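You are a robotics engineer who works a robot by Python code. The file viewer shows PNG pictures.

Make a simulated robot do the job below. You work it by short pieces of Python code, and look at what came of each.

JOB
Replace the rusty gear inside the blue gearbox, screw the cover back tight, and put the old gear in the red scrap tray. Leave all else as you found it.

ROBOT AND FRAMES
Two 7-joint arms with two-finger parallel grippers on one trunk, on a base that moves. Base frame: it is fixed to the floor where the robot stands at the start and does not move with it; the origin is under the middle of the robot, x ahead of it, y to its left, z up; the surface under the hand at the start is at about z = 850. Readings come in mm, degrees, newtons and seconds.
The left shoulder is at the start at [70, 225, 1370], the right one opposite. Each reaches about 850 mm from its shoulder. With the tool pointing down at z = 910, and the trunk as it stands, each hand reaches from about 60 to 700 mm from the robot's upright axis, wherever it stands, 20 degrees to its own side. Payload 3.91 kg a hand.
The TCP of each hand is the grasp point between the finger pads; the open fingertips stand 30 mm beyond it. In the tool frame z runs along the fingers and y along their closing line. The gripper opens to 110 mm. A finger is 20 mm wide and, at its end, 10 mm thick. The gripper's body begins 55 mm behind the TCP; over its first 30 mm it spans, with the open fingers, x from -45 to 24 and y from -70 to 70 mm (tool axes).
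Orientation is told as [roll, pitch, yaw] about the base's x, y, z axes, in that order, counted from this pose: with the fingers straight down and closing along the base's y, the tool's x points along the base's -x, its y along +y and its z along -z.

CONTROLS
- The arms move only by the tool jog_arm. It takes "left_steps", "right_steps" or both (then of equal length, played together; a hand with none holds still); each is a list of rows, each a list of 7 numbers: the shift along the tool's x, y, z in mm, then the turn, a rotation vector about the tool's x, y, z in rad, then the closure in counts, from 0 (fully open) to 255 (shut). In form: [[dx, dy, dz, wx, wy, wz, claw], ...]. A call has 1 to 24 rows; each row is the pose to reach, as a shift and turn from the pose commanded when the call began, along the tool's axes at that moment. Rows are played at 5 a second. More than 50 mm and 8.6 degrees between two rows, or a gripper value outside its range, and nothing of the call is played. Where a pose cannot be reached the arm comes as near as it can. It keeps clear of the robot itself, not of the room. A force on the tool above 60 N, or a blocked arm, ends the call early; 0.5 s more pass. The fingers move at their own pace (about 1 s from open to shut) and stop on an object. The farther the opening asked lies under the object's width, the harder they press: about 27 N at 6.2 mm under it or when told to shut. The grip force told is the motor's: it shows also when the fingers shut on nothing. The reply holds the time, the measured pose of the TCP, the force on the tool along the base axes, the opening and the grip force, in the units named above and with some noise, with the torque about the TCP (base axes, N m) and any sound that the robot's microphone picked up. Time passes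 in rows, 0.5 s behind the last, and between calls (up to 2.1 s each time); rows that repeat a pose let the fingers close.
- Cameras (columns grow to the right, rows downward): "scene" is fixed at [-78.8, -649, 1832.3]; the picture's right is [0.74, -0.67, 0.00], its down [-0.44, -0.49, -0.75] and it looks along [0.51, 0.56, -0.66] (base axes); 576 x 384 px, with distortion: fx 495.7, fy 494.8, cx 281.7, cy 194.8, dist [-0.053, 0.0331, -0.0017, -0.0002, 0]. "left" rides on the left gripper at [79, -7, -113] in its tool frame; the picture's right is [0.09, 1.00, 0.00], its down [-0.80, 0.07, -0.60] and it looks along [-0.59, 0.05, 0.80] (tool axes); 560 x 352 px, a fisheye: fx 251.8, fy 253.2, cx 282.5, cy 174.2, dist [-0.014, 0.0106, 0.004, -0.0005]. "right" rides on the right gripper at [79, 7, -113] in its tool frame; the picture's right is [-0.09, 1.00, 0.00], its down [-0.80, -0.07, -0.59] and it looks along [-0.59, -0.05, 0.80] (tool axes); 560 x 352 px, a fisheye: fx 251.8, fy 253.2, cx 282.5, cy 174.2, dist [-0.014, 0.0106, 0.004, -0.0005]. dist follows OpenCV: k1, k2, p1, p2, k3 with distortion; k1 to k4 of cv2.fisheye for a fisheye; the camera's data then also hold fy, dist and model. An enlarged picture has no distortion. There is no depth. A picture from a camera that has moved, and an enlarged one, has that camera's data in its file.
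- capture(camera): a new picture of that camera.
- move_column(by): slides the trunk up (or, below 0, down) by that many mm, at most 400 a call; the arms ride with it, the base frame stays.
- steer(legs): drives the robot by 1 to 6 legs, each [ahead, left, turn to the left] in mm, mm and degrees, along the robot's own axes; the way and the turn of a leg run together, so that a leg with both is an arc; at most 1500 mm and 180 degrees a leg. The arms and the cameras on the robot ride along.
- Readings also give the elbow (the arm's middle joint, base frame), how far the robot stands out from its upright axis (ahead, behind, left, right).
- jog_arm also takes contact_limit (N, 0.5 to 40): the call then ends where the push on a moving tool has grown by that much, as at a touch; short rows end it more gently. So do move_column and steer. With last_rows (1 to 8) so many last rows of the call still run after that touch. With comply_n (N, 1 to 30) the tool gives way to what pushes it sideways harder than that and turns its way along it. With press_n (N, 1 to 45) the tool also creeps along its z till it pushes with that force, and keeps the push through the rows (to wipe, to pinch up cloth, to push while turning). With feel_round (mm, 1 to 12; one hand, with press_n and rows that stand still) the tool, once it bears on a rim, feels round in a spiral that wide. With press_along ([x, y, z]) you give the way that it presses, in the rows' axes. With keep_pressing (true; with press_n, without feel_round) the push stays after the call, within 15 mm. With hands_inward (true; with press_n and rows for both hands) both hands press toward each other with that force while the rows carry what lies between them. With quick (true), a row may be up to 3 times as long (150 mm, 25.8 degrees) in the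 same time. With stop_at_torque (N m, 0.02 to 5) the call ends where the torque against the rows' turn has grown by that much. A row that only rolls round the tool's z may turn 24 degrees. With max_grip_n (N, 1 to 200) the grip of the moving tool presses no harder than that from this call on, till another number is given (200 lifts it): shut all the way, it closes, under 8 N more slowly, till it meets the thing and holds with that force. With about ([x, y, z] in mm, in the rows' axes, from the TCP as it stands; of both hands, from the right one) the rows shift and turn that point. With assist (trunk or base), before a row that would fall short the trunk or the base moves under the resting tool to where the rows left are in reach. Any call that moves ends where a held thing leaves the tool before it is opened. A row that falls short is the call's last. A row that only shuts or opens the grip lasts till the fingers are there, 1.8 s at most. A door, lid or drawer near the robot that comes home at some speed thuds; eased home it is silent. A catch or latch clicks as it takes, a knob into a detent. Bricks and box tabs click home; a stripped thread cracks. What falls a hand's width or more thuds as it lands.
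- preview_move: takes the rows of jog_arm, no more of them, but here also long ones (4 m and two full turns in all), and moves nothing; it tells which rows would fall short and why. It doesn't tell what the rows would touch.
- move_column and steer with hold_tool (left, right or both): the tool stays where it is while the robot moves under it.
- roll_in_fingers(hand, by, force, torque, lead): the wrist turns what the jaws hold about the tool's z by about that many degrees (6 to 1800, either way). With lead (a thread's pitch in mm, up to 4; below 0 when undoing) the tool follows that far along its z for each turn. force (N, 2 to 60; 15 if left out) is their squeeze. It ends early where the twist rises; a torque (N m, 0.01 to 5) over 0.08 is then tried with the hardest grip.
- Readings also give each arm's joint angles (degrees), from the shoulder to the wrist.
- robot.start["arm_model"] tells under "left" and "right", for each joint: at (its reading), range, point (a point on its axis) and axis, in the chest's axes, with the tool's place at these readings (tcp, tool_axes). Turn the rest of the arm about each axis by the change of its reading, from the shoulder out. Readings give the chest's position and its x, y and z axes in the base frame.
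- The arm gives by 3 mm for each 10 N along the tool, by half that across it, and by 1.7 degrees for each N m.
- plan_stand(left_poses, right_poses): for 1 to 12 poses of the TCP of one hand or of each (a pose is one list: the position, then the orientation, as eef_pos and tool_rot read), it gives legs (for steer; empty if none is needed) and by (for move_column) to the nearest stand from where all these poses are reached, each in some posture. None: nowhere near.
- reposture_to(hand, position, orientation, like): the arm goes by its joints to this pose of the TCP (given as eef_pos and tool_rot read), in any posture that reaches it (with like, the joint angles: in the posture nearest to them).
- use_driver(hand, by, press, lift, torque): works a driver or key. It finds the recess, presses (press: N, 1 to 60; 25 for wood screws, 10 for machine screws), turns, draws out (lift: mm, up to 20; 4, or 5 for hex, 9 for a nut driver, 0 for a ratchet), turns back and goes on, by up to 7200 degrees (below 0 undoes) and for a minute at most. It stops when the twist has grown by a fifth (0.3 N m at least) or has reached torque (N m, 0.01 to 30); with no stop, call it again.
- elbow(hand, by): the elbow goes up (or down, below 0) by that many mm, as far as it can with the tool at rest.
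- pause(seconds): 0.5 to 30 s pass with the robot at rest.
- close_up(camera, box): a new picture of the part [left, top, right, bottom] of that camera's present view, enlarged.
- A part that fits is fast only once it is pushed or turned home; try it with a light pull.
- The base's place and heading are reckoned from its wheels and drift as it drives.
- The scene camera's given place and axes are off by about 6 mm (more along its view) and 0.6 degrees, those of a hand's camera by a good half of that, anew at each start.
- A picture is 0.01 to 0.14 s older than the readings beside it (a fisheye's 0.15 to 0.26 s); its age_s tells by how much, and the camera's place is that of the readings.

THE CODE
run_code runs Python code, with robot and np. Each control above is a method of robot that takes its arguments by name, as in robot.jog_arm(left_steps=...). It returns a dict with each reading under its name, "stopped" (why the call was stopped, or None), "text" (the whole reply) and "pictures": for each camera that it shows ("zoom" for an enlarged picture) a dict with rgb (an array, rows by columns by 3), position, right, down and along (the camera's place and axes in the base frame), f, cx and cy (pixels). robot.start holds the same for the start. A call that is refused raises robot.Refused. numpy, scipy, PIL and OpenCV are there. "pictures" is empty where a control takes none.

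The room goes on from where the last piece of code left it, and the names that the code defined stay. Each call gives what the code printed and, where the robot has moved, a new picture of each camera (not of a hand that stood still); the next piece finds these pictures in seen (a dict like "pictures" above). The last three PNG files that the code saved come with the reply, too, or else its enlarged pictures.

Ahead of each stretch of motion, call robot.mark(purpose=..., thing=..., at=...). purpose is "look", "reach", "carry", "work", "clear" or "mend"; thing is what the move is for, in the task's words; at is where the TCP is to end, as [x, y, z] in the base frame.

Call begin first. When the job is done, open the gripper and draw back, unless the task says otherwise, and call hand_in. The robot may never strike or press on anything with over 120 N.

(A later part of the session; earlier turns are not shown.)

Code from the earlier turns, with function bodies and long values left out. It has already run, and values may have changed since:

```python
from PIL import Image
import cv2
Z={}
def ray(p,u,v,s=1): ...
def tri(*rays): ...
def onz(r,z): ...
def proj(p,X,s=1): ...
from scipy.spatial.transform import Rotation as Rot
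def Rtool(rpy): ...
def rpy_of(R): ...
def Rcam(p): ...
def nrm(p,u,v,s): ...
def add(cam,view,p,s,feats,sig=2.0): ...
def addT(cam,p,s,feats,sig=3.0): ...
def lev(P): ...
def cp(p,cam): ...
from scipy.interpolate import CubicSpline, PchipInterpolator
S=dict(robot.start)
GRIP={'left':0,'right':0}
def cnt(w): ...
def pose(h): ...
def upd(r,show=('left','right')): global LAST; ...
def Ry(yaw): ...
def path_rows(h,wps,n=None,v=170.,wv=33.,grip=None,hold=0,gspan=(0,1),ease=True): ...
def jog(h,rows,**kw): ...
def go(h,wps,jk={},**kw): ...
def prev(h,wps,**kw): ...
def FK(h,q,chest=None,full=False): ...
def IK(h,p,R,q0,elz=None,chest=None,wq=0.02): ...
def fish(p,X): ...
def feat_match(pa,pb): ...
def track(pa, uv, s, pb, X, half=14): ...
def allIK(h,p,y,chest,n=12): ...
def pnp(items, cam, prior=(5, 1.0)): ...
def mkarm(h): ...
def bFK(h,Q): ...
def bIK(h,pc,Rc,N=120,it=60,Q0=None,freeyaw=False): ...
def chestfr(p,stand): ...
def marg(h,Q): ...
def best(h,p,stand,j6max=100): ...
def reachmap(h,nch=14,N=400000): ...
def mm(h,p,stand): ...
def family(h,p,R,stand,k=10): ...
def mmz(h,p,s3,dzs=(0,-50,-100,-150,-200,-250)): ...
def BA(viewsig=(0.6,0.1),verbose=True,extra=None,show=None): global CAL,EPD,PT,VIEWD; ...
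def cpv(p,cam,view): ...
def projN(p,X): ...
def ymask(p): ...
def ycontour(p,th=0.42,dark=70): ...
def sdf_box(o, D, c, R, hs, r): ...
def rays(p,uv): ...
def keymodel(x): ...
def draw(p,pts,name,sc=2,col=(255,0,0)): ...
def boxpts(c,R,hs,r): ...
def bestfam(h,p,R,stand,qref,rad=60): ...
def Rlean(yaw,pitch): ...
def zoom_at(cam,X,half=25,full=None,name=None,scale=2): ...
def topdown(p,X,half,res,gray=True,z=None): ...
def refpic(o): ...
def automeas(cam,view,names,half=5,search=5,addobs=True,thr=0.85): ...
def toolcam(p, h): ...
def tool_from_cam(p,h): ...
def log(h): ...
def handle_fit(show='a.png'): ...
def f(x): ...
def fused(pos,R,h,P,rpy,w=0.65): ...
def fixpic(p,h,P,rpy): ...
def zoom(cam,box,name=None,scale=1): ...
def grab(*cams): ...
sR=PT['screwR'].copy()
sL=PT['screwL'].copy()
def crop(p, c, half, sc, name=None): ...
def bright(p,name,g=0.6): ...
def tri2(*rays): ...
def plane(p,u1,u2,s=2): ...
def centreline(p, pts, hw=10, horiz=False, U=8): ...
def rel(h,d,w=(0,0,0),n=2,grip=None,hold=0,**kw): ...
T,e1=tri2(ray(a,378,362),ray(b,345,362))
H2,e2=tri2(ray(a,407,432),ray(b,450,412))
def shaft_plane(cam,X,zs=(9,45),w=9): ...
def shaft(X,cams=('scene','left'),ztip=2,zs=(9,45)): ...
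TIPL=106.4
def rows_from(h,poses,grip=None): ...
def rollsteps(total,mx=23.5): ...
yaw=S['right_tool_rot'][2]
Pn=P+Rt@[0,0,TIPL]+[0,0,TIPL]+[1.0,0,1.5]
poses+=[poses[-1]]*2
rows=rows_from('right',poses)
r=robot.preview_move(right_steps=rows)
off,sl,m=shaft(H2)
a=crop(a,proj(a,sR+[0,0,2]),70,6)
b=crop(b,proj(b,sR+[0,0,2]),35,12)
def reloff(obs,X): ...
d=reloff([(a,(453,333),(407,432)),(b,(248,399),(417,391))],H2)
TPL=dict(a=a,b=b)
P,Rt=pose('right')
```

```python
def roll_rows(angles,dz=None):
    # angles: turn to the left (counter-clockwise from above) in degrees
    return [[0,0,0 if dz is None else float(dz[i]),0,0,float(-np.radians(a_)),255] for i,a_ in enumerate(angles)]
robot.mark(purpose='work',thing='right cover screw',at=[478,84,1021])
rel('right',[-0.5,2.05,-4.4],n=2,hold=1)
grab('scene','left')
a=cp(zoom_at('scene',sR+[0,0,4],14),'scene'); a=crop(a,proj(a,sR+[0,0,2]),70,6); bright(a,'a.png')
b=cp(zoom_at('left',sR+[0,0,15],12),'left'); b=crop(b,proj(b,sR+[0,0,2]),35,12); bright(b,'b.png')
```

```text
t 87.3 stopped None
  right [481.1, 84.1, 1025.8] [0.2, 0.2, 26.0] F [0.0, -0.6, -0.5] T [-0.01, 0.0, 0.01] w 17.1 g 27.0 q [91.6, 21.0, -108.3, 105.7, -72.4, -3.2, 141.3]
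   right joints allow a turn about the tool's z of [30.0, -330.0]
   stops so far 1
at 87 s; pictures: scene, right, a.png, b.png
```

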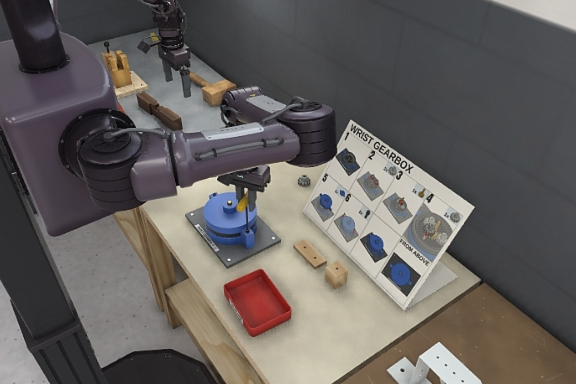

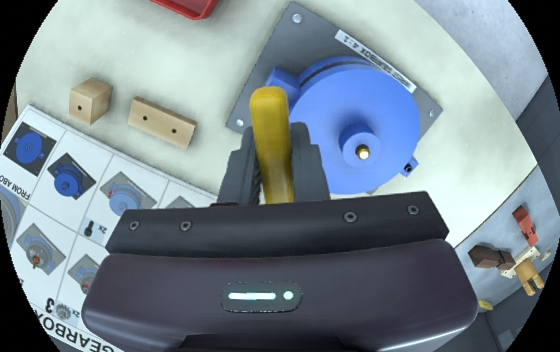

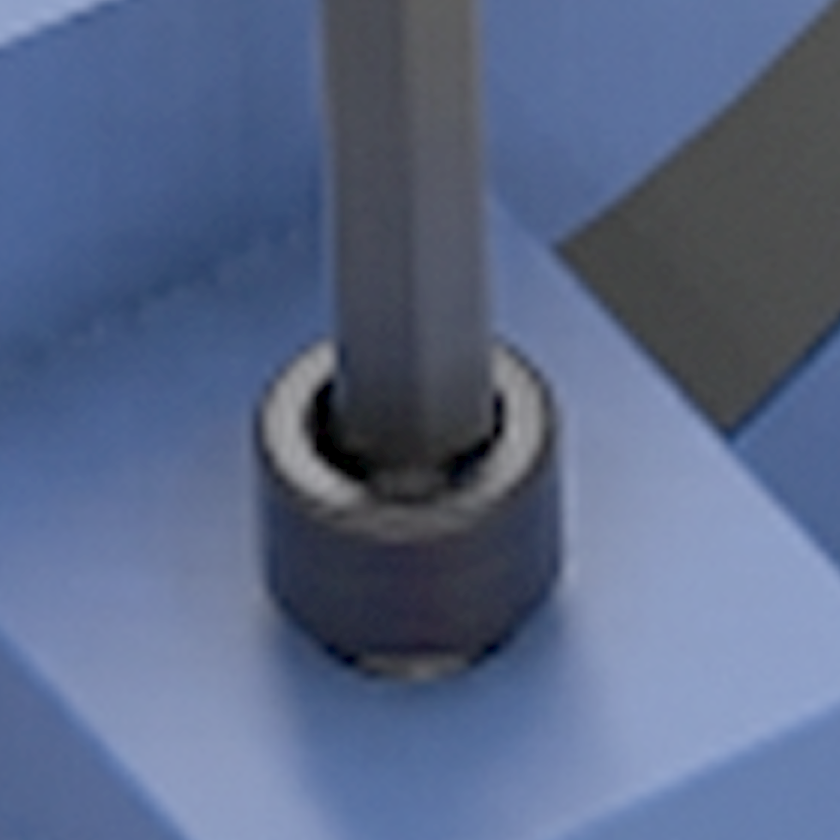

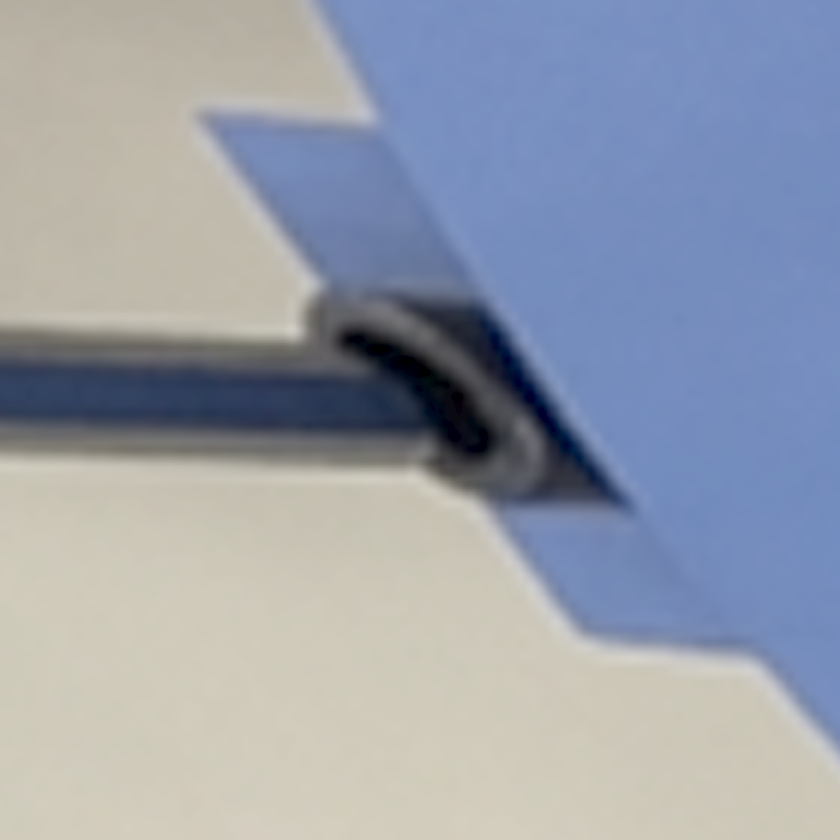

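```python
rows=roll_rows([0,0,2,4,6,8,8,8]); 
for r_ in rows: r_[0:2]=[0.2,0.1]
P,Rt=pose('right'); v=Rt.T@np.array([-0.4,0,0]); 
for r_ in rows: r_[0:2]=[float(v[0]),float(v[1])]
r=jog('right',rows,press_n=5); print(r['text'])
grab('scene','left')
a=cp(zoom_at('scene',sR+[0,0,4],14),'scene'); a=crop(a,proj(a,sR+[0,0,2]),70,6); bright(a,'a.png')
```

```text
t 89.1 stopped None
  right [479.2, 83.8, 1022.1] [0.4, -0.1, 33.4] F [-0.1, 0.1, 3.9] T [0.05, -0.01, 0.0] w 17.1 g 26.5 q [91.6, 21.1, -109.1, 105.7, -71.3, -3.4, 133.8]
   left_mean force [-0.01, -0.15, 0.21]
   right_mean force [-0.11, 0.46, 4.76]
   right joints allow a turn about the tool's z of [40.0, -320.0]
   stops so far 1
clock: 89.1
left_eef_pos: [588.6, 536.5, 1135.2]
left_tool_rot: [-0.1, 0.1, -6.6]
left_force: [-0.8, -0.2, -0.6]
left_mean force: [-0.01, -0.15, 0.21]
left_wrist_torque: [-0.01, 0.01, 0.01]
left_width: 110.1
left_grip_force: 0.2
left_joint angles: [-33.6, 126.8, 14.4, 101.4, -59.4, 24.6, 123.9]
left_elbow: [326.8, 609.9, 1518.0]
right_eef_pos: [479.2, 83.8, 1022.1]
right_tool_rot: [0.4, -0.1, 33.4]
right_force: [-0.1, 0.1, 3.9]
right_mean force: [-0.11, 0.46, 4.76]
right_wrist_torque: [0.05, -0.01, 0.0]
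right_width: 17.1
right_grip_force: 26.5
right_joint angles: [91.6, 21.1, -109.1, 105.7, -71.3, -3.4, 133.8]
right_elbow: [405.3, -182.5, 1378.2]
right joints allow a turn about the tool's z of: [40.0, -320.0]
trunk travel left (down, up): [-871.0, 69.0]
robot x, y, heading: [83.9, 174.4, -6.3]
stands out: [509.0, 265.0, 542.0, 380.0]
chest position: [92.9, 175.6, 1376.8]
chest axes: [[0.9933, -0.1151, -0.0036], [0.1151, 0.9934, -0.0016], [0.0038, 0.0012, 1.0]]
stops so far: 1
at 89 s; pictures: scene, right, a.png
```

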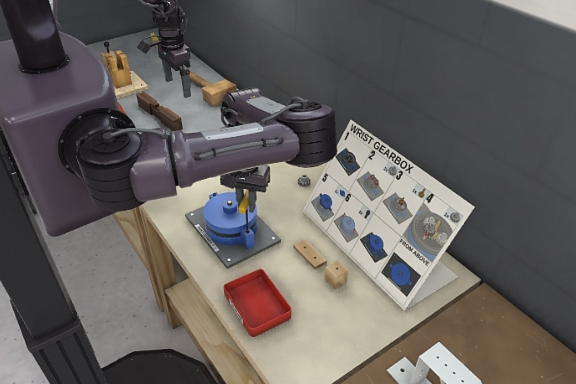

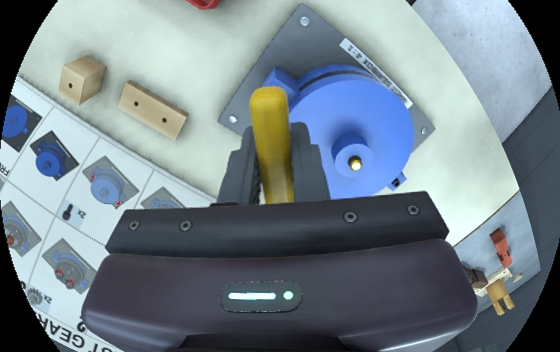

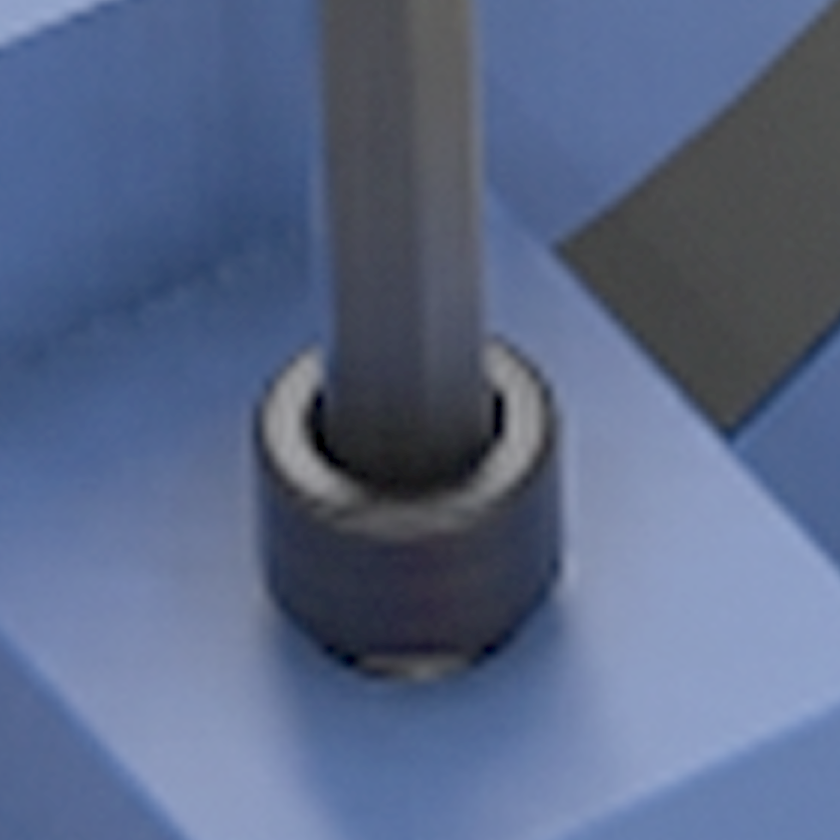

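```python
ang=list(rollsteps(296,22)); ang+=[ang[-1]]*2
r=jog('right',roll_rows(ang),press_n=4)
grab('scene','left')
a=cp(zoom_at('scene',sR+[0,0,4],14),'scene'); a=crop(a,proj(a,sR+[0,0,2]),70,6); bright(a,'a.png')
```

```text
t 92.8 stopped None
  right [476.8, 83.9, 1022.0] [0.0, 0.4, -30.2] F [-1.6, 0.2, 4.0] T [0.07, 0.16, -0.04] w 17.3 g 27.4 q [119.2, 2.2, -141.2, 110.5, -34.9, 12.8, -145.5]
   left_mean force [-0.34, -0.03, 0.1]
   right_mean force [-1.9, -0.06, 3.85]
   right joints allow a turn about the tool's z of [340.0, -30.0]
   stops so far 1
at 93 s; pictures: scene, right, a.png
```

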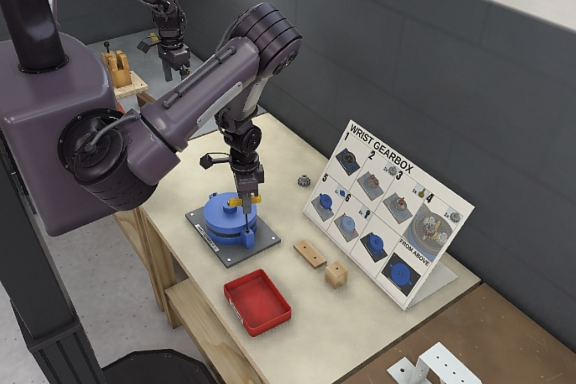

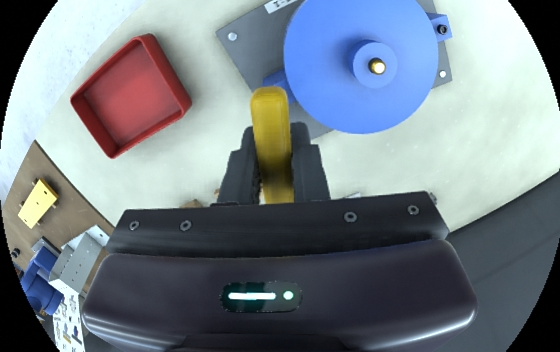

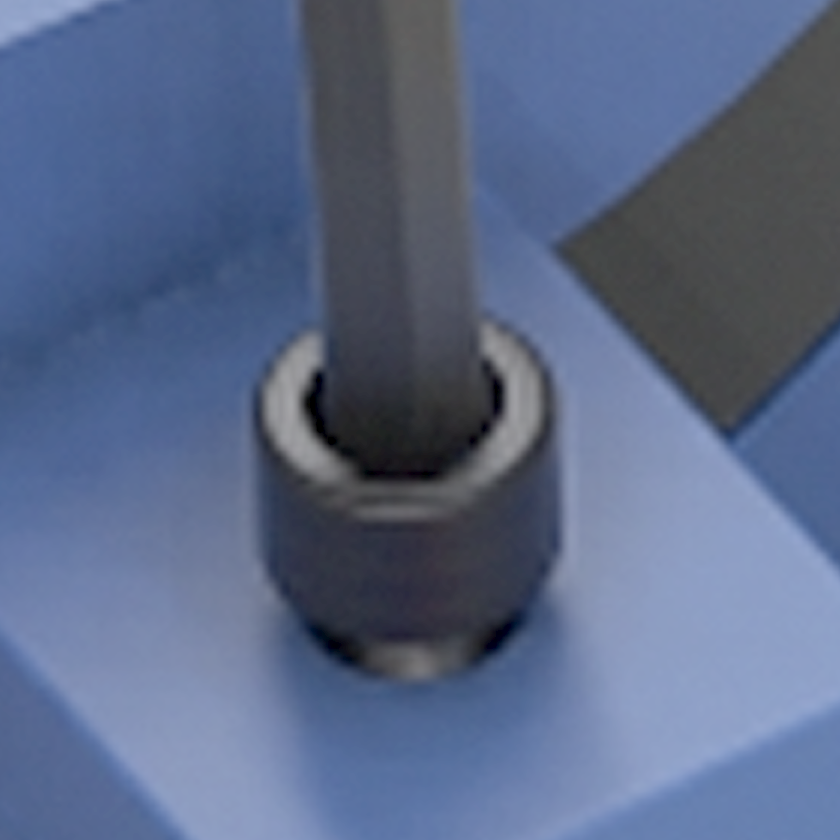

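```python
def gray(im): return cv2.cvtColor(im,cv2.COLOR_RGB2GRAY).astype(np.float32)
def subpix(m):
    _,mx,_,(x,y)=cv2.minMaxLoc(m); return np.array([x,y],float),mx
def reg_left(X,ref):
    """left picture round X, shifted so that fixed ear corners agree with the reference crop"""
    p=cp(zoom_at('left',X+[0,0,15],ref.get('half',12)),'left'); c=crop(p,proj(p,X+[0,0,2]),35*ref.get('k',1),12//ref.get('k',1)); sh=[]
    for (u,v) in ref['corners']:
        T=gray(ref['img']['rgb'])[v-45:v+45,u-45:u+45]; y0=max(0,v-135);x0=max(0,u-135)
        loc,mx=subpix(cv2.matchTemplate(gray(c['rgb'])[y0:v+135,x0:u+135],T,cv2.TM_CCOEFF_NORMED)); 
        if mx>0.85: sh.append(loc+[x0,y0]+45-[u,v])
    sh=np.mean(sh,0)+np.array(ref['head'])-proj(c,X)   # where the head's first place shows, against where it is predicted
    k=p['f']/c['f']; p=dict(p); p['cx']+=sh[0]*k; p['cy']+=sh[1]*k; return p
def shaft_in(p,X,zs=(9,45),w=9):
    X=np.array(X,float); v=X-p['position']; e=np.cross([0,0,1.],v); e/=np.linalg.norm(e)
    t=np.arange(-w,w+0.001,0.05); zz=np.arange(zs[0],zs[1],0.5)
    G=X+t[None,:,None]*e+zz[:,None,None]*np.array([0,0,1.])
    u=projN(p,G.reshape(-1,3)).astype(np.float32).reshape(len(zz),len(t),2)
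    im=cv2.remap(p['rgb'],u[...,0],u[...,1],cv2.INTER_CUBIC).astype(np.float32)
    H_,W_=p['rgb'].shape[:2]; ins=(u[...,0].min(1)>1)&(u[...,0].max(1)<W_-2)&(u[...,1].min(1)>1)&(u[...,1].max(1)<H_-2)
    g=cv2.GaussianBlur(im,(0,0),sigmaX=2,sigmaY=2); gr=np.linalg.norm(np.gradient(g,axis=1),axis=2)[ins]; zz=zz[ins]
    gr=gr/(gr.max(1,keepdims=True)+1e-6); best=(-1,)
    for sl in np.arange(-0.05,0.0501,0.002):
        prof=np.mean([np.interp(t+s_,t,r_) for s_,r_ in zip(sl*(zz-zs[0]),gr)],0)
        for k in range(94,122):
            sc=np.sqrt(prof[:-k]*prof[k:]); i=sc.argmax()
            if sc[i]>best[0]: best=(sc[i],t[i]+k*0.025,sl,k*0.05)
    return dict(e=e,off=best[1],slope=best[2],w=best[3],score=best[0],z0=zs[0])
def scene_pic(X,ref):
    p=cp(zoom_at('scene',X+[0,0,17],16),'scene'); p['cx']+=ref['sshift'][0]*p['f']; p['cy']+=ref['sshift'][1]*p['f']; return p
def headz(ps,X,ref):
    # height of the head above its first place, from its front rim and side in the scene picture
    zs=np.arange(-1.5,11,0.05); e=np.cross([0,0,1.],X-ps['position']); e/=np.linalg.norm(e); f=np.cross([0,0,1.],e)
    th=np.radians(np.r_[np.arange(-100,-44,4),np.arange(45,101,4)]); g=gray(ps['rgb']); sc=[]
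    for z in zs:
        val=[]
        for r_ in (3.0,4.0,4.85):
            u=projN(ps,X+[0,0,z]+r_*(np.outer(np.sin(th),e)+np.outer(np.cos(th),f))).astype(np.float32)
            val.append(cv2.remap(g,u[None,:,0],u[None,:,1],cv2.INTER_CUBIC).mean())
        sc.append(2*val[1]-val[0]-val[2])
    return round(float(zs[np.argmax(sc)]),2),round(float(np.max(sc)))
def tipoff(ref,rise,show=True):
    X=ref['X']; grab('scene','left'); ps=scene_pic(X,ref); pl=reg_left(X,ref)
    z0=rise+ref.get('z0',9)
    m=[shaft_in(p,X,(z0,z0+34)) for p in (ps,pl)]; A=np.array([k['e'][:2] for k in m])
    o=[k['off']+k['slope']*(rise+2-k['z0']) for k in m]
    off=np.linalg.solve(A,o); sl=np.linalg.solve(A,[k['slope'] for k in m]); hz=headz(ps,X,ref)
    print('  tip xy',off.round(2),'per cam',np.round(o,2),'lean',sl.round(3),[(round(float(k['score']),2),round(k['w'],1)) for k in m],'head rise',hz)
    if show:
        ia=crop(ps,proj(ps,X+[0,0,rise+1]),70,4); ib=crop(pl,proj(pl,X+[0,0,rise+1]),35*ref.get('k',1),8//ref.get('k',1)); ims=[]
        for c in (ia,ib):
            im=(255*(c['rgb']/255.)**0.6).astype(np.uint8); u=proj(c,X+[0,0,hz[0]]); cv2.drawMarker(im,(int(u[0]),int(u[1])),(255,0,0),cv2.MARKER_CROSS,14); ims.append(im)
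        Image.fromarray(np.hstack(ims)).save('a.png')
    return off,hz[0]
a0,b0=TPL['a'],TPL['b']
REFR=dict(X=sR.copy(),img=b0,corners=[(195,112),(580,630)],head=np.array([417,391])+proj(b0,sR)-proj(b0,sR+[0,0,1.0]),sshift=(np.array([407,432])-proj(a0,sR+[0,0,1.0]))/a0['f'])
print('seated:'); tipoff(REFR,1.8)
def back_rows(total,lift=6.0):
    ang=list(rollsteps(total)); 
    return roll_rows([0,0]+ang+[ang[-1]]*2,dz=[-lift/2]+[-lift]*(len(ang)+3))
jog('right',back_rows(-302))
off,hz=tipoff(REFR,1.8)
```

```text
seated:
  tip xy [0.29 0.2 ] per cam [-0.11  0.28] lean [-0.006  0.025] [(0.86, 5.0), (0.94, 5.6)] head rise (2.65, 172)
t 96.5 stopped None
  right [477.9, 83.9, 1027.4] [0.3, 0.1, 27.8] F [0.3, -0.2, -0.7] T [0.0, -0.06, 0.0] w 17.3 g 26.9 q [92.9, 21.1, -109.2, 106.6, -71.5, -2.5, 140.2]
   left_mean force [0.07, 0.07, 0.48]
   right_mean force [-0.08, -0.16, 0.72]
   right joints allow a turn about the tool's z of [30.0, -330.0]
   stops so far 1
  tip xy [ 1.79 -0.43] per cam [-1.69  1.82] lean [-0.02  0.  ] [(0.82, 5.0), (0.94, 5.6)] head rise (2.6, 137)
at 97 s; pictures: scene, right, a.png
```

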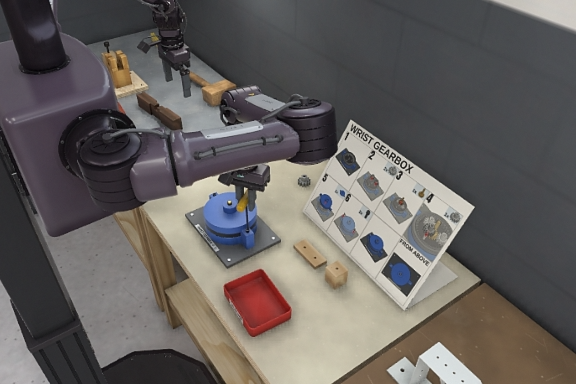

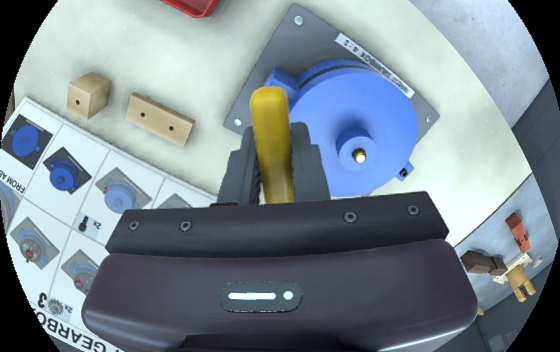

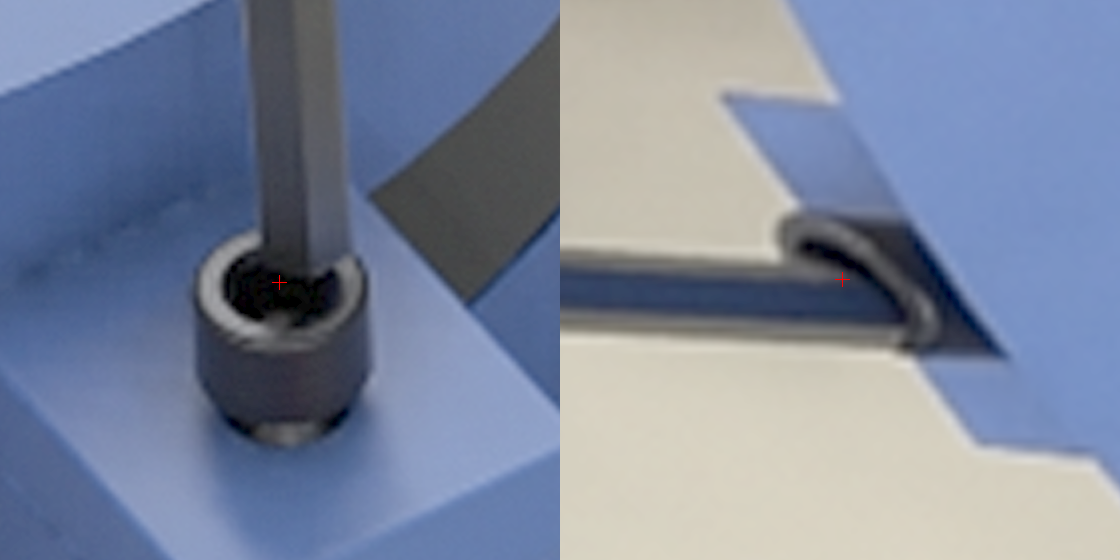

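```python
pn=zoom('right',[200,60,350,210]); po=Z['r4']
im=np.hstack([cv2.resize(po['rgb'][100:560,150:420],None,fx=2,fy=2),cv2.resize(pn['rgb'][100:560,150:420],None,fx=2,fy=2)]); Image.fromarray(im).save('a.png')
def hend(p):
    y=cv2.GaussianBlur(ymask(p),(0,0),1); out=[]
    for u in (250,265,280):
        c=y[100:160,u]; th=(c[:8].mean()+c[-8:].mean())/2; i=np.argmax(c>th); out.append(100+i-(c[i]-th)/(c[i]-c[i-1]))
    return np.round(out,1)
print(hend(po),hend(pn),pn['f'])
ps=scene_pic(sR,REFR); pl=reg_left(sR,REFR)
a=crop(ps,proj(ps,sR+[0,0,2]),70,6); bright(a,'b.png'); b=crop(pl,proj(pl,sR+[0,0,2]),35,12); bright(b,'c.png')
print([proj(a,sR+[0,0,z]).round(0) for z in (0,1,2,3)],[proj(b,sR+[0,0,z]).round(0) for z in (0,1,2,3)])
```

```text
[127.6 126.3 125. ] [127.4 125.9 124.3] 842.1
[array([422., 459.]), array([421., 439.]), array([419., 420.]), array([418., 400.])] [array([470., 422.]), array([445., 421.]), array([420., 420.]), array([394., 418.])]
at 97 s; pictures: a.png, b.png, c.png
```

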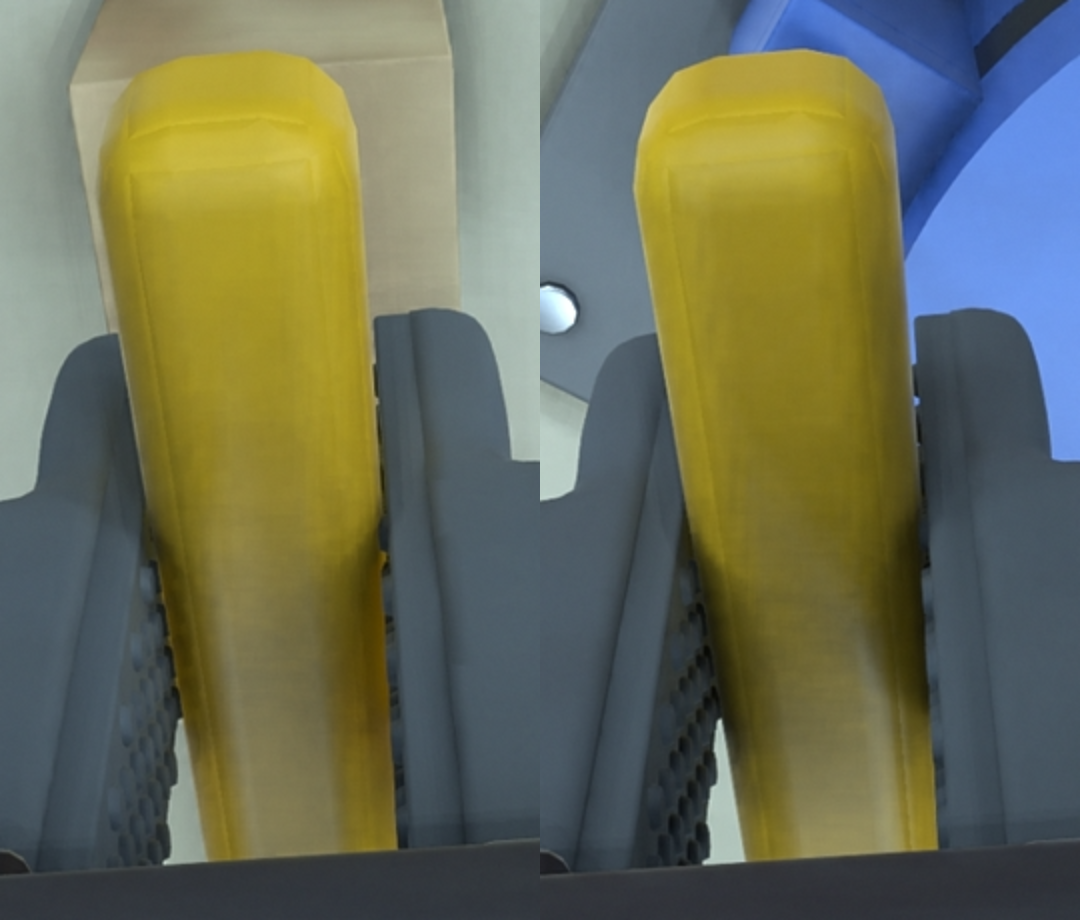

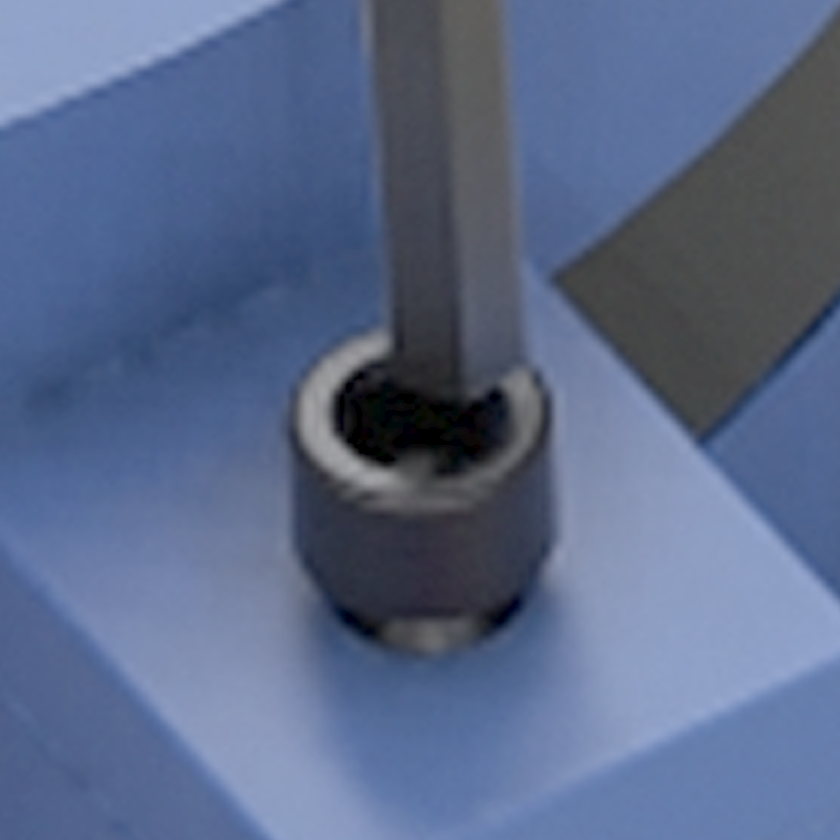

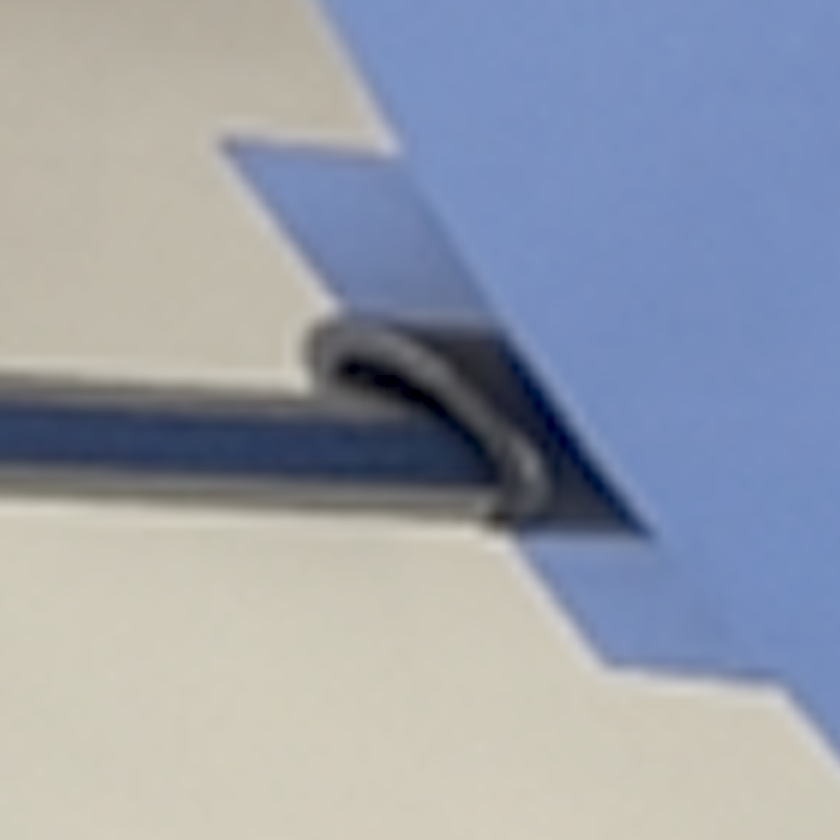

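```python
upd(robot.pause(seconds=0.5),('right',))
off,hz=tipoff(REFR,1.8)
```

```text
t 97.0 stopped None
  right [477.9, 83.8, 1027.3] [0.4, 0.0, 27.9] F [0.8, 0.6, -0.3] T [0.03, -0.03, -0.01] w 17.3 g 26.9 q [92.9, 21.1, -109.2, 106.6, -71.5, -2.5, 140.0]
   left_mean force [0.31, -0.11, -0.18]
   right_mean force [-0.1, 0.19, -0.37]
   stops so far 1
  tip xy [ 1.83 -0.37] per cam [-1.69  1.85] lean [-0.022 -0.003] [(0.84, 5.0), (0.93, 5.5)] head rise (2.6, 138)
at 97 s; pictures: scene, a.png
```

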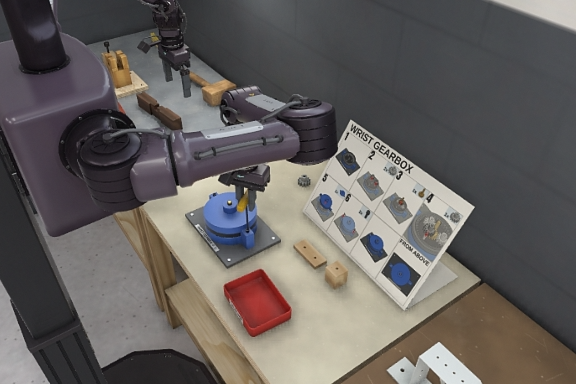

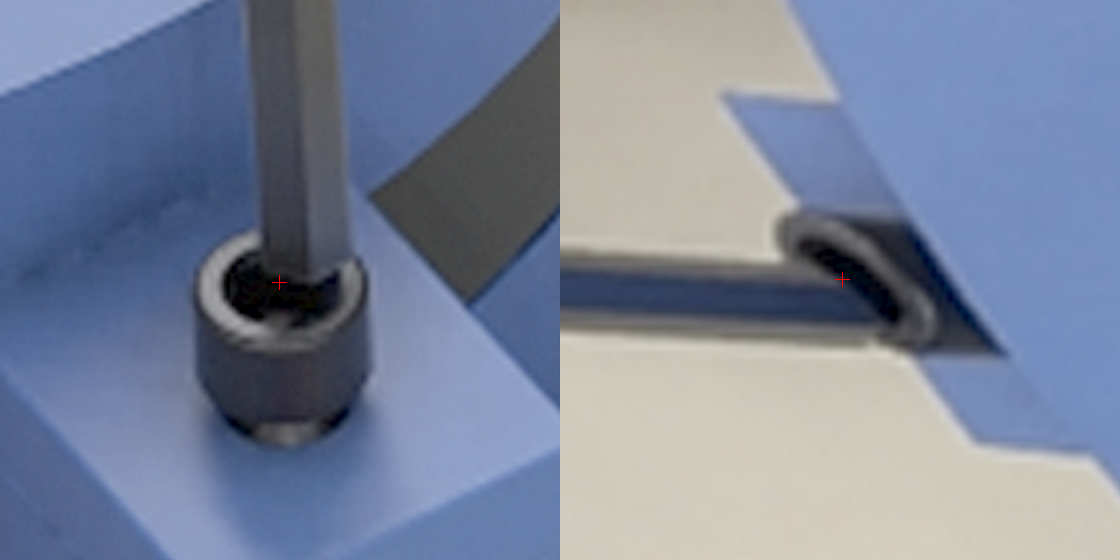

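```python
def stroke(sign,total,shift=(0,0),press=4.5,**kw):
    P,Rt=pose('right'); v=Rt.T@np.r_[shift,0]
    pre=[0,0,2,5,11]; ang=pre+list(11+rollsteps(total-11,22.5)); ang+=[ang[-1]]
    rows=roll_rows(sign*np.array(ang))
    for i,r_ in enumerate(rows):
        k=0 if i<3 else (0.5 if i==3 else 1); r_[0:2]=[float(v[0]*k),float(v[1]*k)]
    return jog('right',rows,press_n=press,**kw)
def back(sign,total,lift=10.0,down=3.0,shift=(0,0)):
    ang=list(rollsteps(-sign*total)); rows=roll_rows([0,0]+ang+[ang[-1]]*4,dz=[-lift/2]+[-lift]*(len(ang)+1)+[-lift+down]*4)
    P,Rt=pose('right'); v=Rt.T@np.r_[shift,0]
    for r_ in rows[-4:]: r_[0:2]=[float(v[0]),float(v[1])]
    return jog('right',rows)
rel('right',[-off[0],-off[1],-0.8],n=1,hold=1)
stroke(1,303,shift=(0.8,0))
tipoff(REFR,2.7,show=False)
back(1,303)
off,hz=tipoff(REFR,2.7)
```

```text
t 97.5 stopped None
  right [477.8, 83.8, 1025.6] [0.4, -0.1, 27.9] F [0.1, -0.6, -0.2] T [-0.01, 0.04, -0.03] w 17.3 g 27.1 q [92.8, 21.1, -109.3, 106.7, -71.4, -2.7, 140.1]
   right joints allow a turn about the tool's z of [30.0, -330.0]
   stops so far 1
t 102.0 stopped None
  right [477.4, 84.3, 1022.8] [-0.1, 0.3, -29.3] F [-1.0, -0.5, 5.2] T [-0.05, 0.08, 0.0] w 17.3 g 26.7 q [120.3, 1.1, -142.2, 110.7, -33.3, 13.7, -145.5]
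   right joints allow a turn about the tool's z of [340.0, -30.0]
   stops so far 1
  tip xy [0.25 0.2 ] per cam [-0.08  0.24] lean [-0.015  0.017] [(0.85, 5.0), (0.96, 5.6)] head rise (3.5, 176)
t 106.0 stopped None
  right [476.8, 86.3, 1027.0] [0.0, 0.1, 28.0] F [0.6, 0.2, -0.9] T [-0.01, -0.02, 0.0] w 17.3 g 26.8 q [93.6, 20.4, -110.0, 106.7, -71.1, -2.2, 140.9]
   left_mean force [0.1, -0.13, -0.28]
   right_mean force [0.12, 0.02, -0.7]
   right joints allow a turn about the tool's z of [30.0, -330.0]
   stops so far 1
  tip xy [1.3 0.8] per cam [-0.55  1.24] lean [-0.024 -0.002] [(0.86, 5.0), (0.93, 5.6)] head rise (3.55, 173)
at 106 s; pictures: scene, a.png
```

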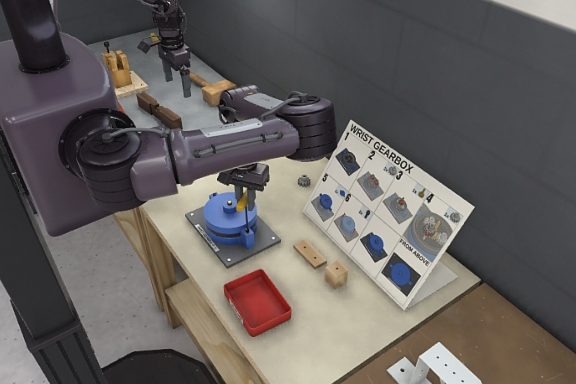

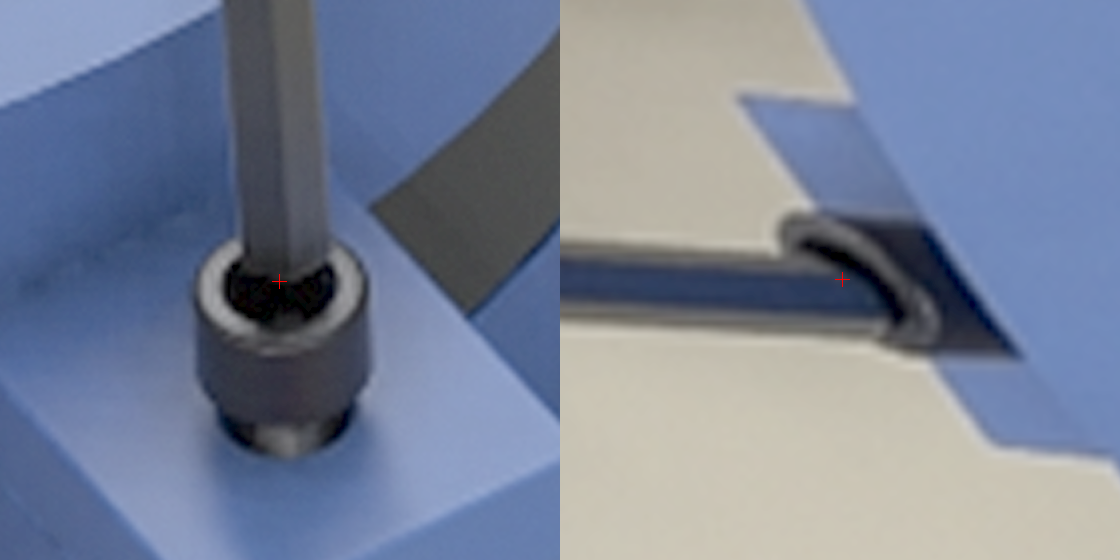

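```python
BIAS=np.array([0.25,0.2])
def undo_loop(ref,off,hz,nmax,bias,sh=(0.8,0),ff=(-1.0,-0.5),hbias=0.8,stop_at=99):
    for k in range(nmax):
        o=off-bias
        if np.linalg.norm(o)>3: print('tip too far off'); break
        if np.linalg.norm(o)>0.45: rel('right',[-o[0],-o[1],0],n=1,hold=1)
        r=stroke(1,303,shift=sh)
        if r['stopped']: break
        _,h1=tipoff(ref,hz-hbias+0.85,show=True)
        if h1-hz<0.55 or h1-hbias>stop_at: print('rise ended',hz,h1); return None,h1
        r=back(1,303,shift=ff); off,hz=tipoff(ref,h1-hbias)
        if r['stopped']: break
    return off,hz
off,hz=undo_loop(REFR,off,hz,4,BIAS)
```

```text
t 106.5 stopped None
  right [476.1, 84.1, 1028.1] [0.0, 0.1, 28.0] F [-0.4, -0.4, -0.5] T [0.01, 0.01, 0.04] w 17.3 g 27.1 q [93.6, 20.6, -110.0, 107.1, -71.1, -2.4, 141.0]
   right joints allow a turn about the tool's z of [30.0, -330.0]
   stops so far 1
t 111.0 stopped None
  right [475.7, 84.7, 1023.1] [0.2, 0.0, -29.2] F [0.9, 0.4, 4.2] T [0.03, -0.03, -0.03] w 17.0 g 27.2 q [121.0, 0.5, -143.0, 111.3, -32.1, 13.0, -144.9]
   right joints allow a turn about the tool's z of [340.0, -30.0]
   stops so far 1
  tip xy [0.49 0.76] per cam [0.07 0.44] lean [-0.014  0.024] [(0.84, 5.0), (0.97, 5.6)] head rise (4.35, 153)
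t 115.0 stopped None
  right [475.0, 85.4, 1028.3] [0.1, 0.3, 28.0] F [-0.8, 0.5, 0.4] T [0.0, 0.02, -0.03] w 17.0 g 27.1 q [91.7, 21.3, -108.3, 106.8, -72.6, -3.6, 140.1]
   left_mean force [-0.02, 0.25, 0.01]
   right_mean force [-0.23, 0.08, -0.5]
   right joints allow a turn about the tool's z of [30.0, -330.0]
   stops so far 1
  tip xy [-0.91  0.07] per cam [ 0.77 -0.91] lean [-0.021 -0.007] [(0.86, 5.0), (0.94, 5.5)] head rise (4.1, 113)
t 115.8 stopped None
  right [477.4, 85.0, 1028.4] [0.1, 0.3, 28.0] F [-0.4, 0.1, -0.7] T [0.01, 0.0, 0.0] w 17.0 g 26.6 q [91.6, 21.1, -108.3, 106.4, -72.6, -3.5, 139.9]
   right joints allow a turn about the tool's z of [30.0, -330.0]
   stops so far 1
t 120.5 stopped None
  right [476.6, 83.6, 1024.3] [0.2, 0.3, -29.2] F [-0.5, 0.0, 4.3] T [0.05, 0.06, 0.02] w 17.0 g 27.0 q [119.0, 2.3, -141.4, 110.7, -34.7, 12.3, -146.7]
   right joints allow a turn about the tool's z of [340.0, -30.0]
   stops so far 1
  tip xy [0.53 0.36] per cam [-0.2  0.5] lean [-0.017  0.014] [(0.86, 5.0), (0.92, 5.6)] head rise (4.4, 172)
rise ended 4.1 4.4
at 120 s; pictures: scene, right, a.png
```

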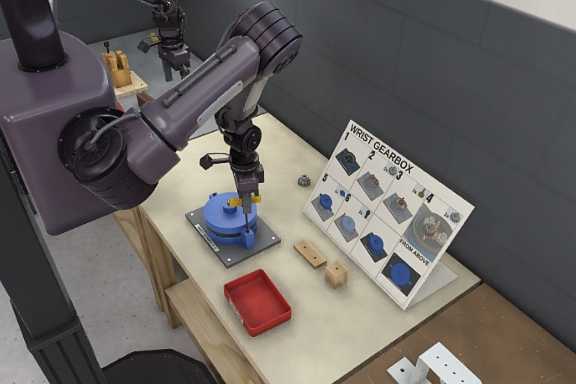

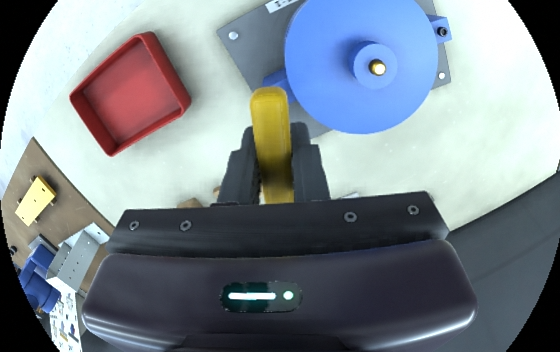

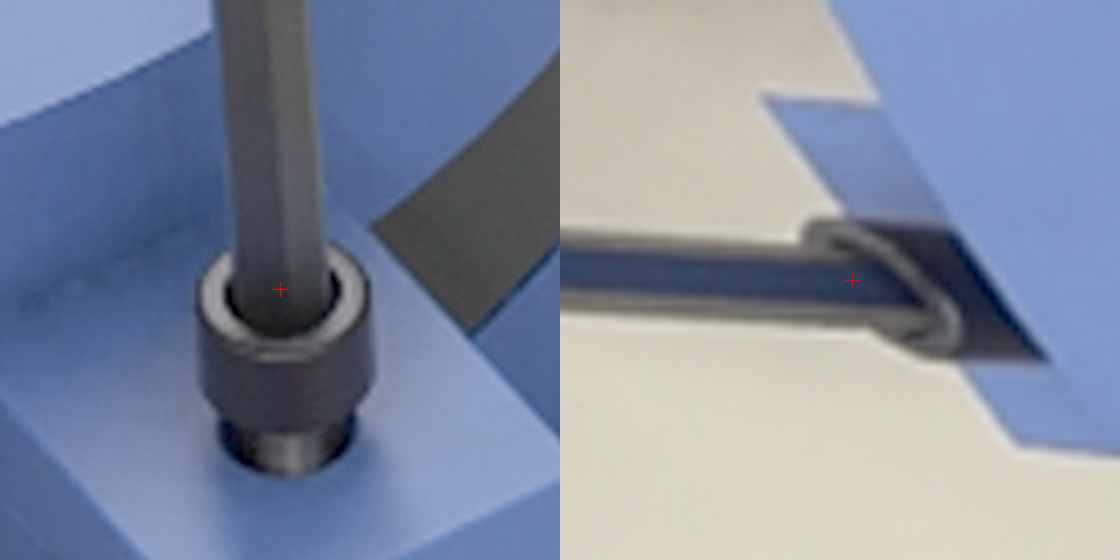

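```python
robot.mark(purpose='clear',thing='right cover screw',at=[477,84,1031])
jog('right',roll_rows([0,0,0],dz=[-3,-7,-7]))
tipoff(REFR,3.6)
grab('right','left')
pr=cp(zoom_at('right',sL,16),'right'); pl=cp(zoom_at('left',sL,12),'left')
ims=[topdown(p,sL,9,0.03,gray=False) for p in (pr,pl)]
Image.fromarray((255*(np.hstack(ims)/255.)**0.5).astype(np.uint8)).save('b.png'); print(pr['f'],pl['f'])
```

```text
t 121.2 stopped None
  right [476.9, 84.1, 1029.4] [0.2, -0.1, -29.3] F [-0.7, 0.3, -0.9] T [0.0, -0.02, -0.02] w 17.0 g 27.2 q [118.8, 4.9, -138.4, 111.4, -38.6, 12.2, -147.9]
   right joints allow a turn about the tool's z of [340.0, -30.0]
   stops so far 1
  tip xy [ 0.64 -1.33] per cam [-1.32  0.73] lean [-0.021  0.012] [(0.86, 5.0), (0.9, 5.6)] head rise (4.25, 141)
1873.0 2089.0
at 121 s; pictures: scene, right, a.png, b.png
```

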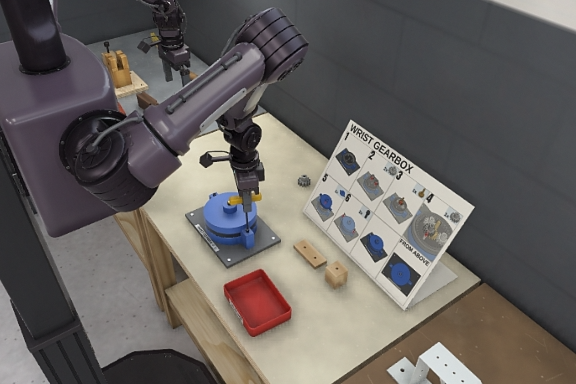

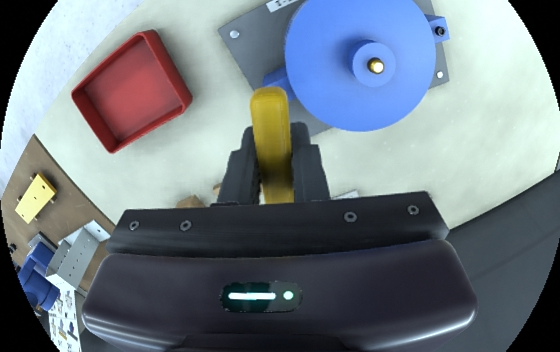

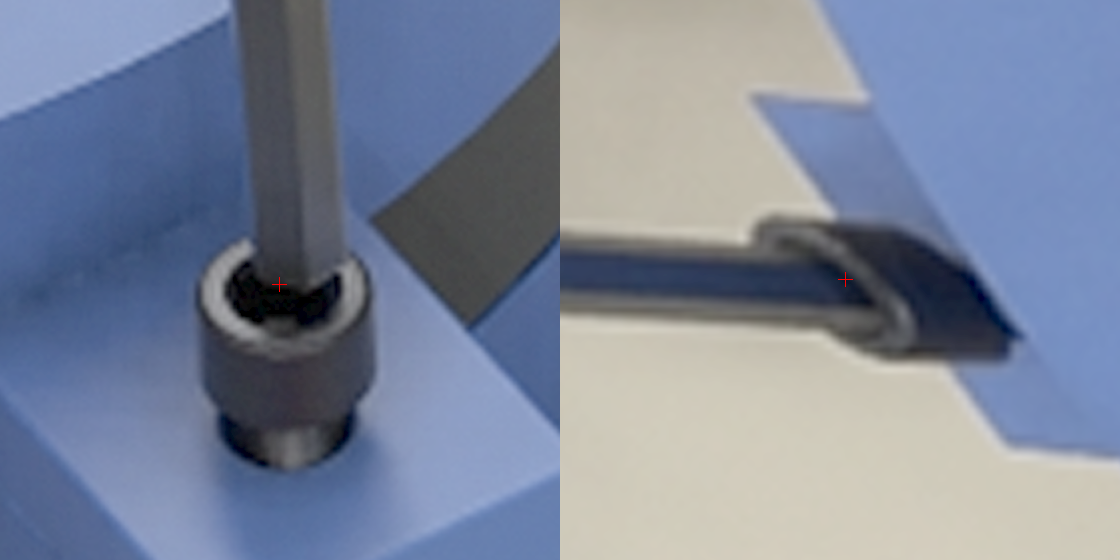

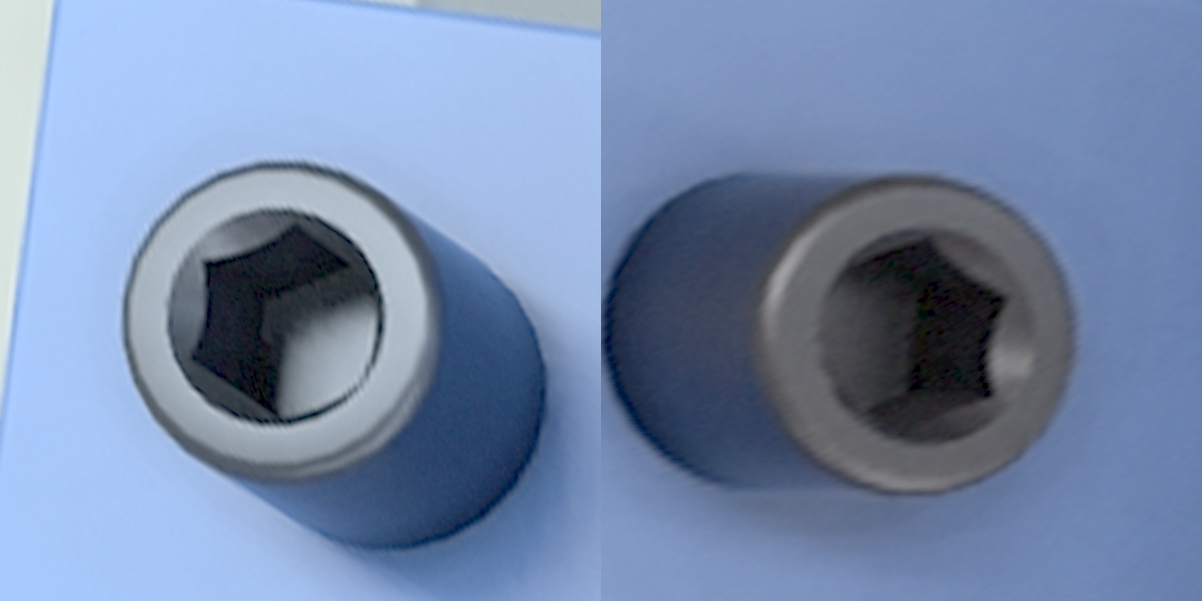

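```python
def carry_roll(h,wps,dyaw,n,hold=3,span=(0.08,0.92)):
    P,Rt=pose(h); W=np.vstack([P]+[np.array(w,float) for w in wps]); s=np.r_[0,np.cumsum(np.linalg.norm(np.diff(W,axis=0),axis=1)+12)]
    w=np.ones(n); w[0]=w[-1]=0.45; w[1]=w[-2]=0.8; u=np.cumsum(w)/w.sum()
    Q=PchipInterpolator(s/s[-1],W)(u); k=np.clip((u-span[0])/(span[1]-span[0]),0,1)
    rows=[[*map(float,Rt.T@(q-P)),0,0,float(-np.radians(dyaw*a_)),GRIP[h]] for q,a_ in zip(Q,k)]
    return rows+[rows[-1]]*hold
P,Rt=pose('right'); tg=np.array([499.3,259.6,1031])
rows=carry_roll('right',[P+[0,2,28],(P+[3,40,0])*[1,1,0]+[0,0,1078],(tg+[-3,-40,0])*[1,1,0]+[0,0,1078],tg+[0,-2,22],tg],-(330.7-22.5),19,hold=4,span=(0.03,0.97))
print(np.abs(np.diff(np.degrees(np.array(rows)[:,5]))).max())
r=robot.preview_move(right_steps=rows); print(len(rows),r['text'])
if 'every row' in r['text']:
    robot.mark(purpose='carry',thing='hex key to the left cover screw',at=tg.round(0).tolist())
    jog('right',rows,quick=True)
    grab('scene','left')
    a=cp(zoom_at('scene',sL+[0,0,17],16),'scene'); a=crop(a,proj(a,sL+[0,0,2]),70,6); bright(a,'a.png')
    b=cp(zoom_at('left',sL+[0,0,15],18),'left'); print(b['f']); b=crop(b,proj(b,sL+[0,0,2]),140,3); bright(b,'b.png')
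```

```text
18.735562310030446
23 every row is in reach
t 126.1 stopped None
  right [500.2, 260.4, 1029.5] [0.2, 0.2, 22.8] F [0.8, -0.3, -0.7] T [0.01, 0.01, -0.01] w 17.0 g 27.2 q [90.8, -11.8, -106.1, 76.6, -74.0, 4.5, 149.5]
   left_mean force [0.25, 0.17, 0.01]
   right_mean force [-0.19, 0.13, -0.57]
   right joints allow a turn about the tool's z of [20.0, -130.0]
   stops so far 1
1334.5
at 126 s; pictures: scene, right, a.png, b.png
```

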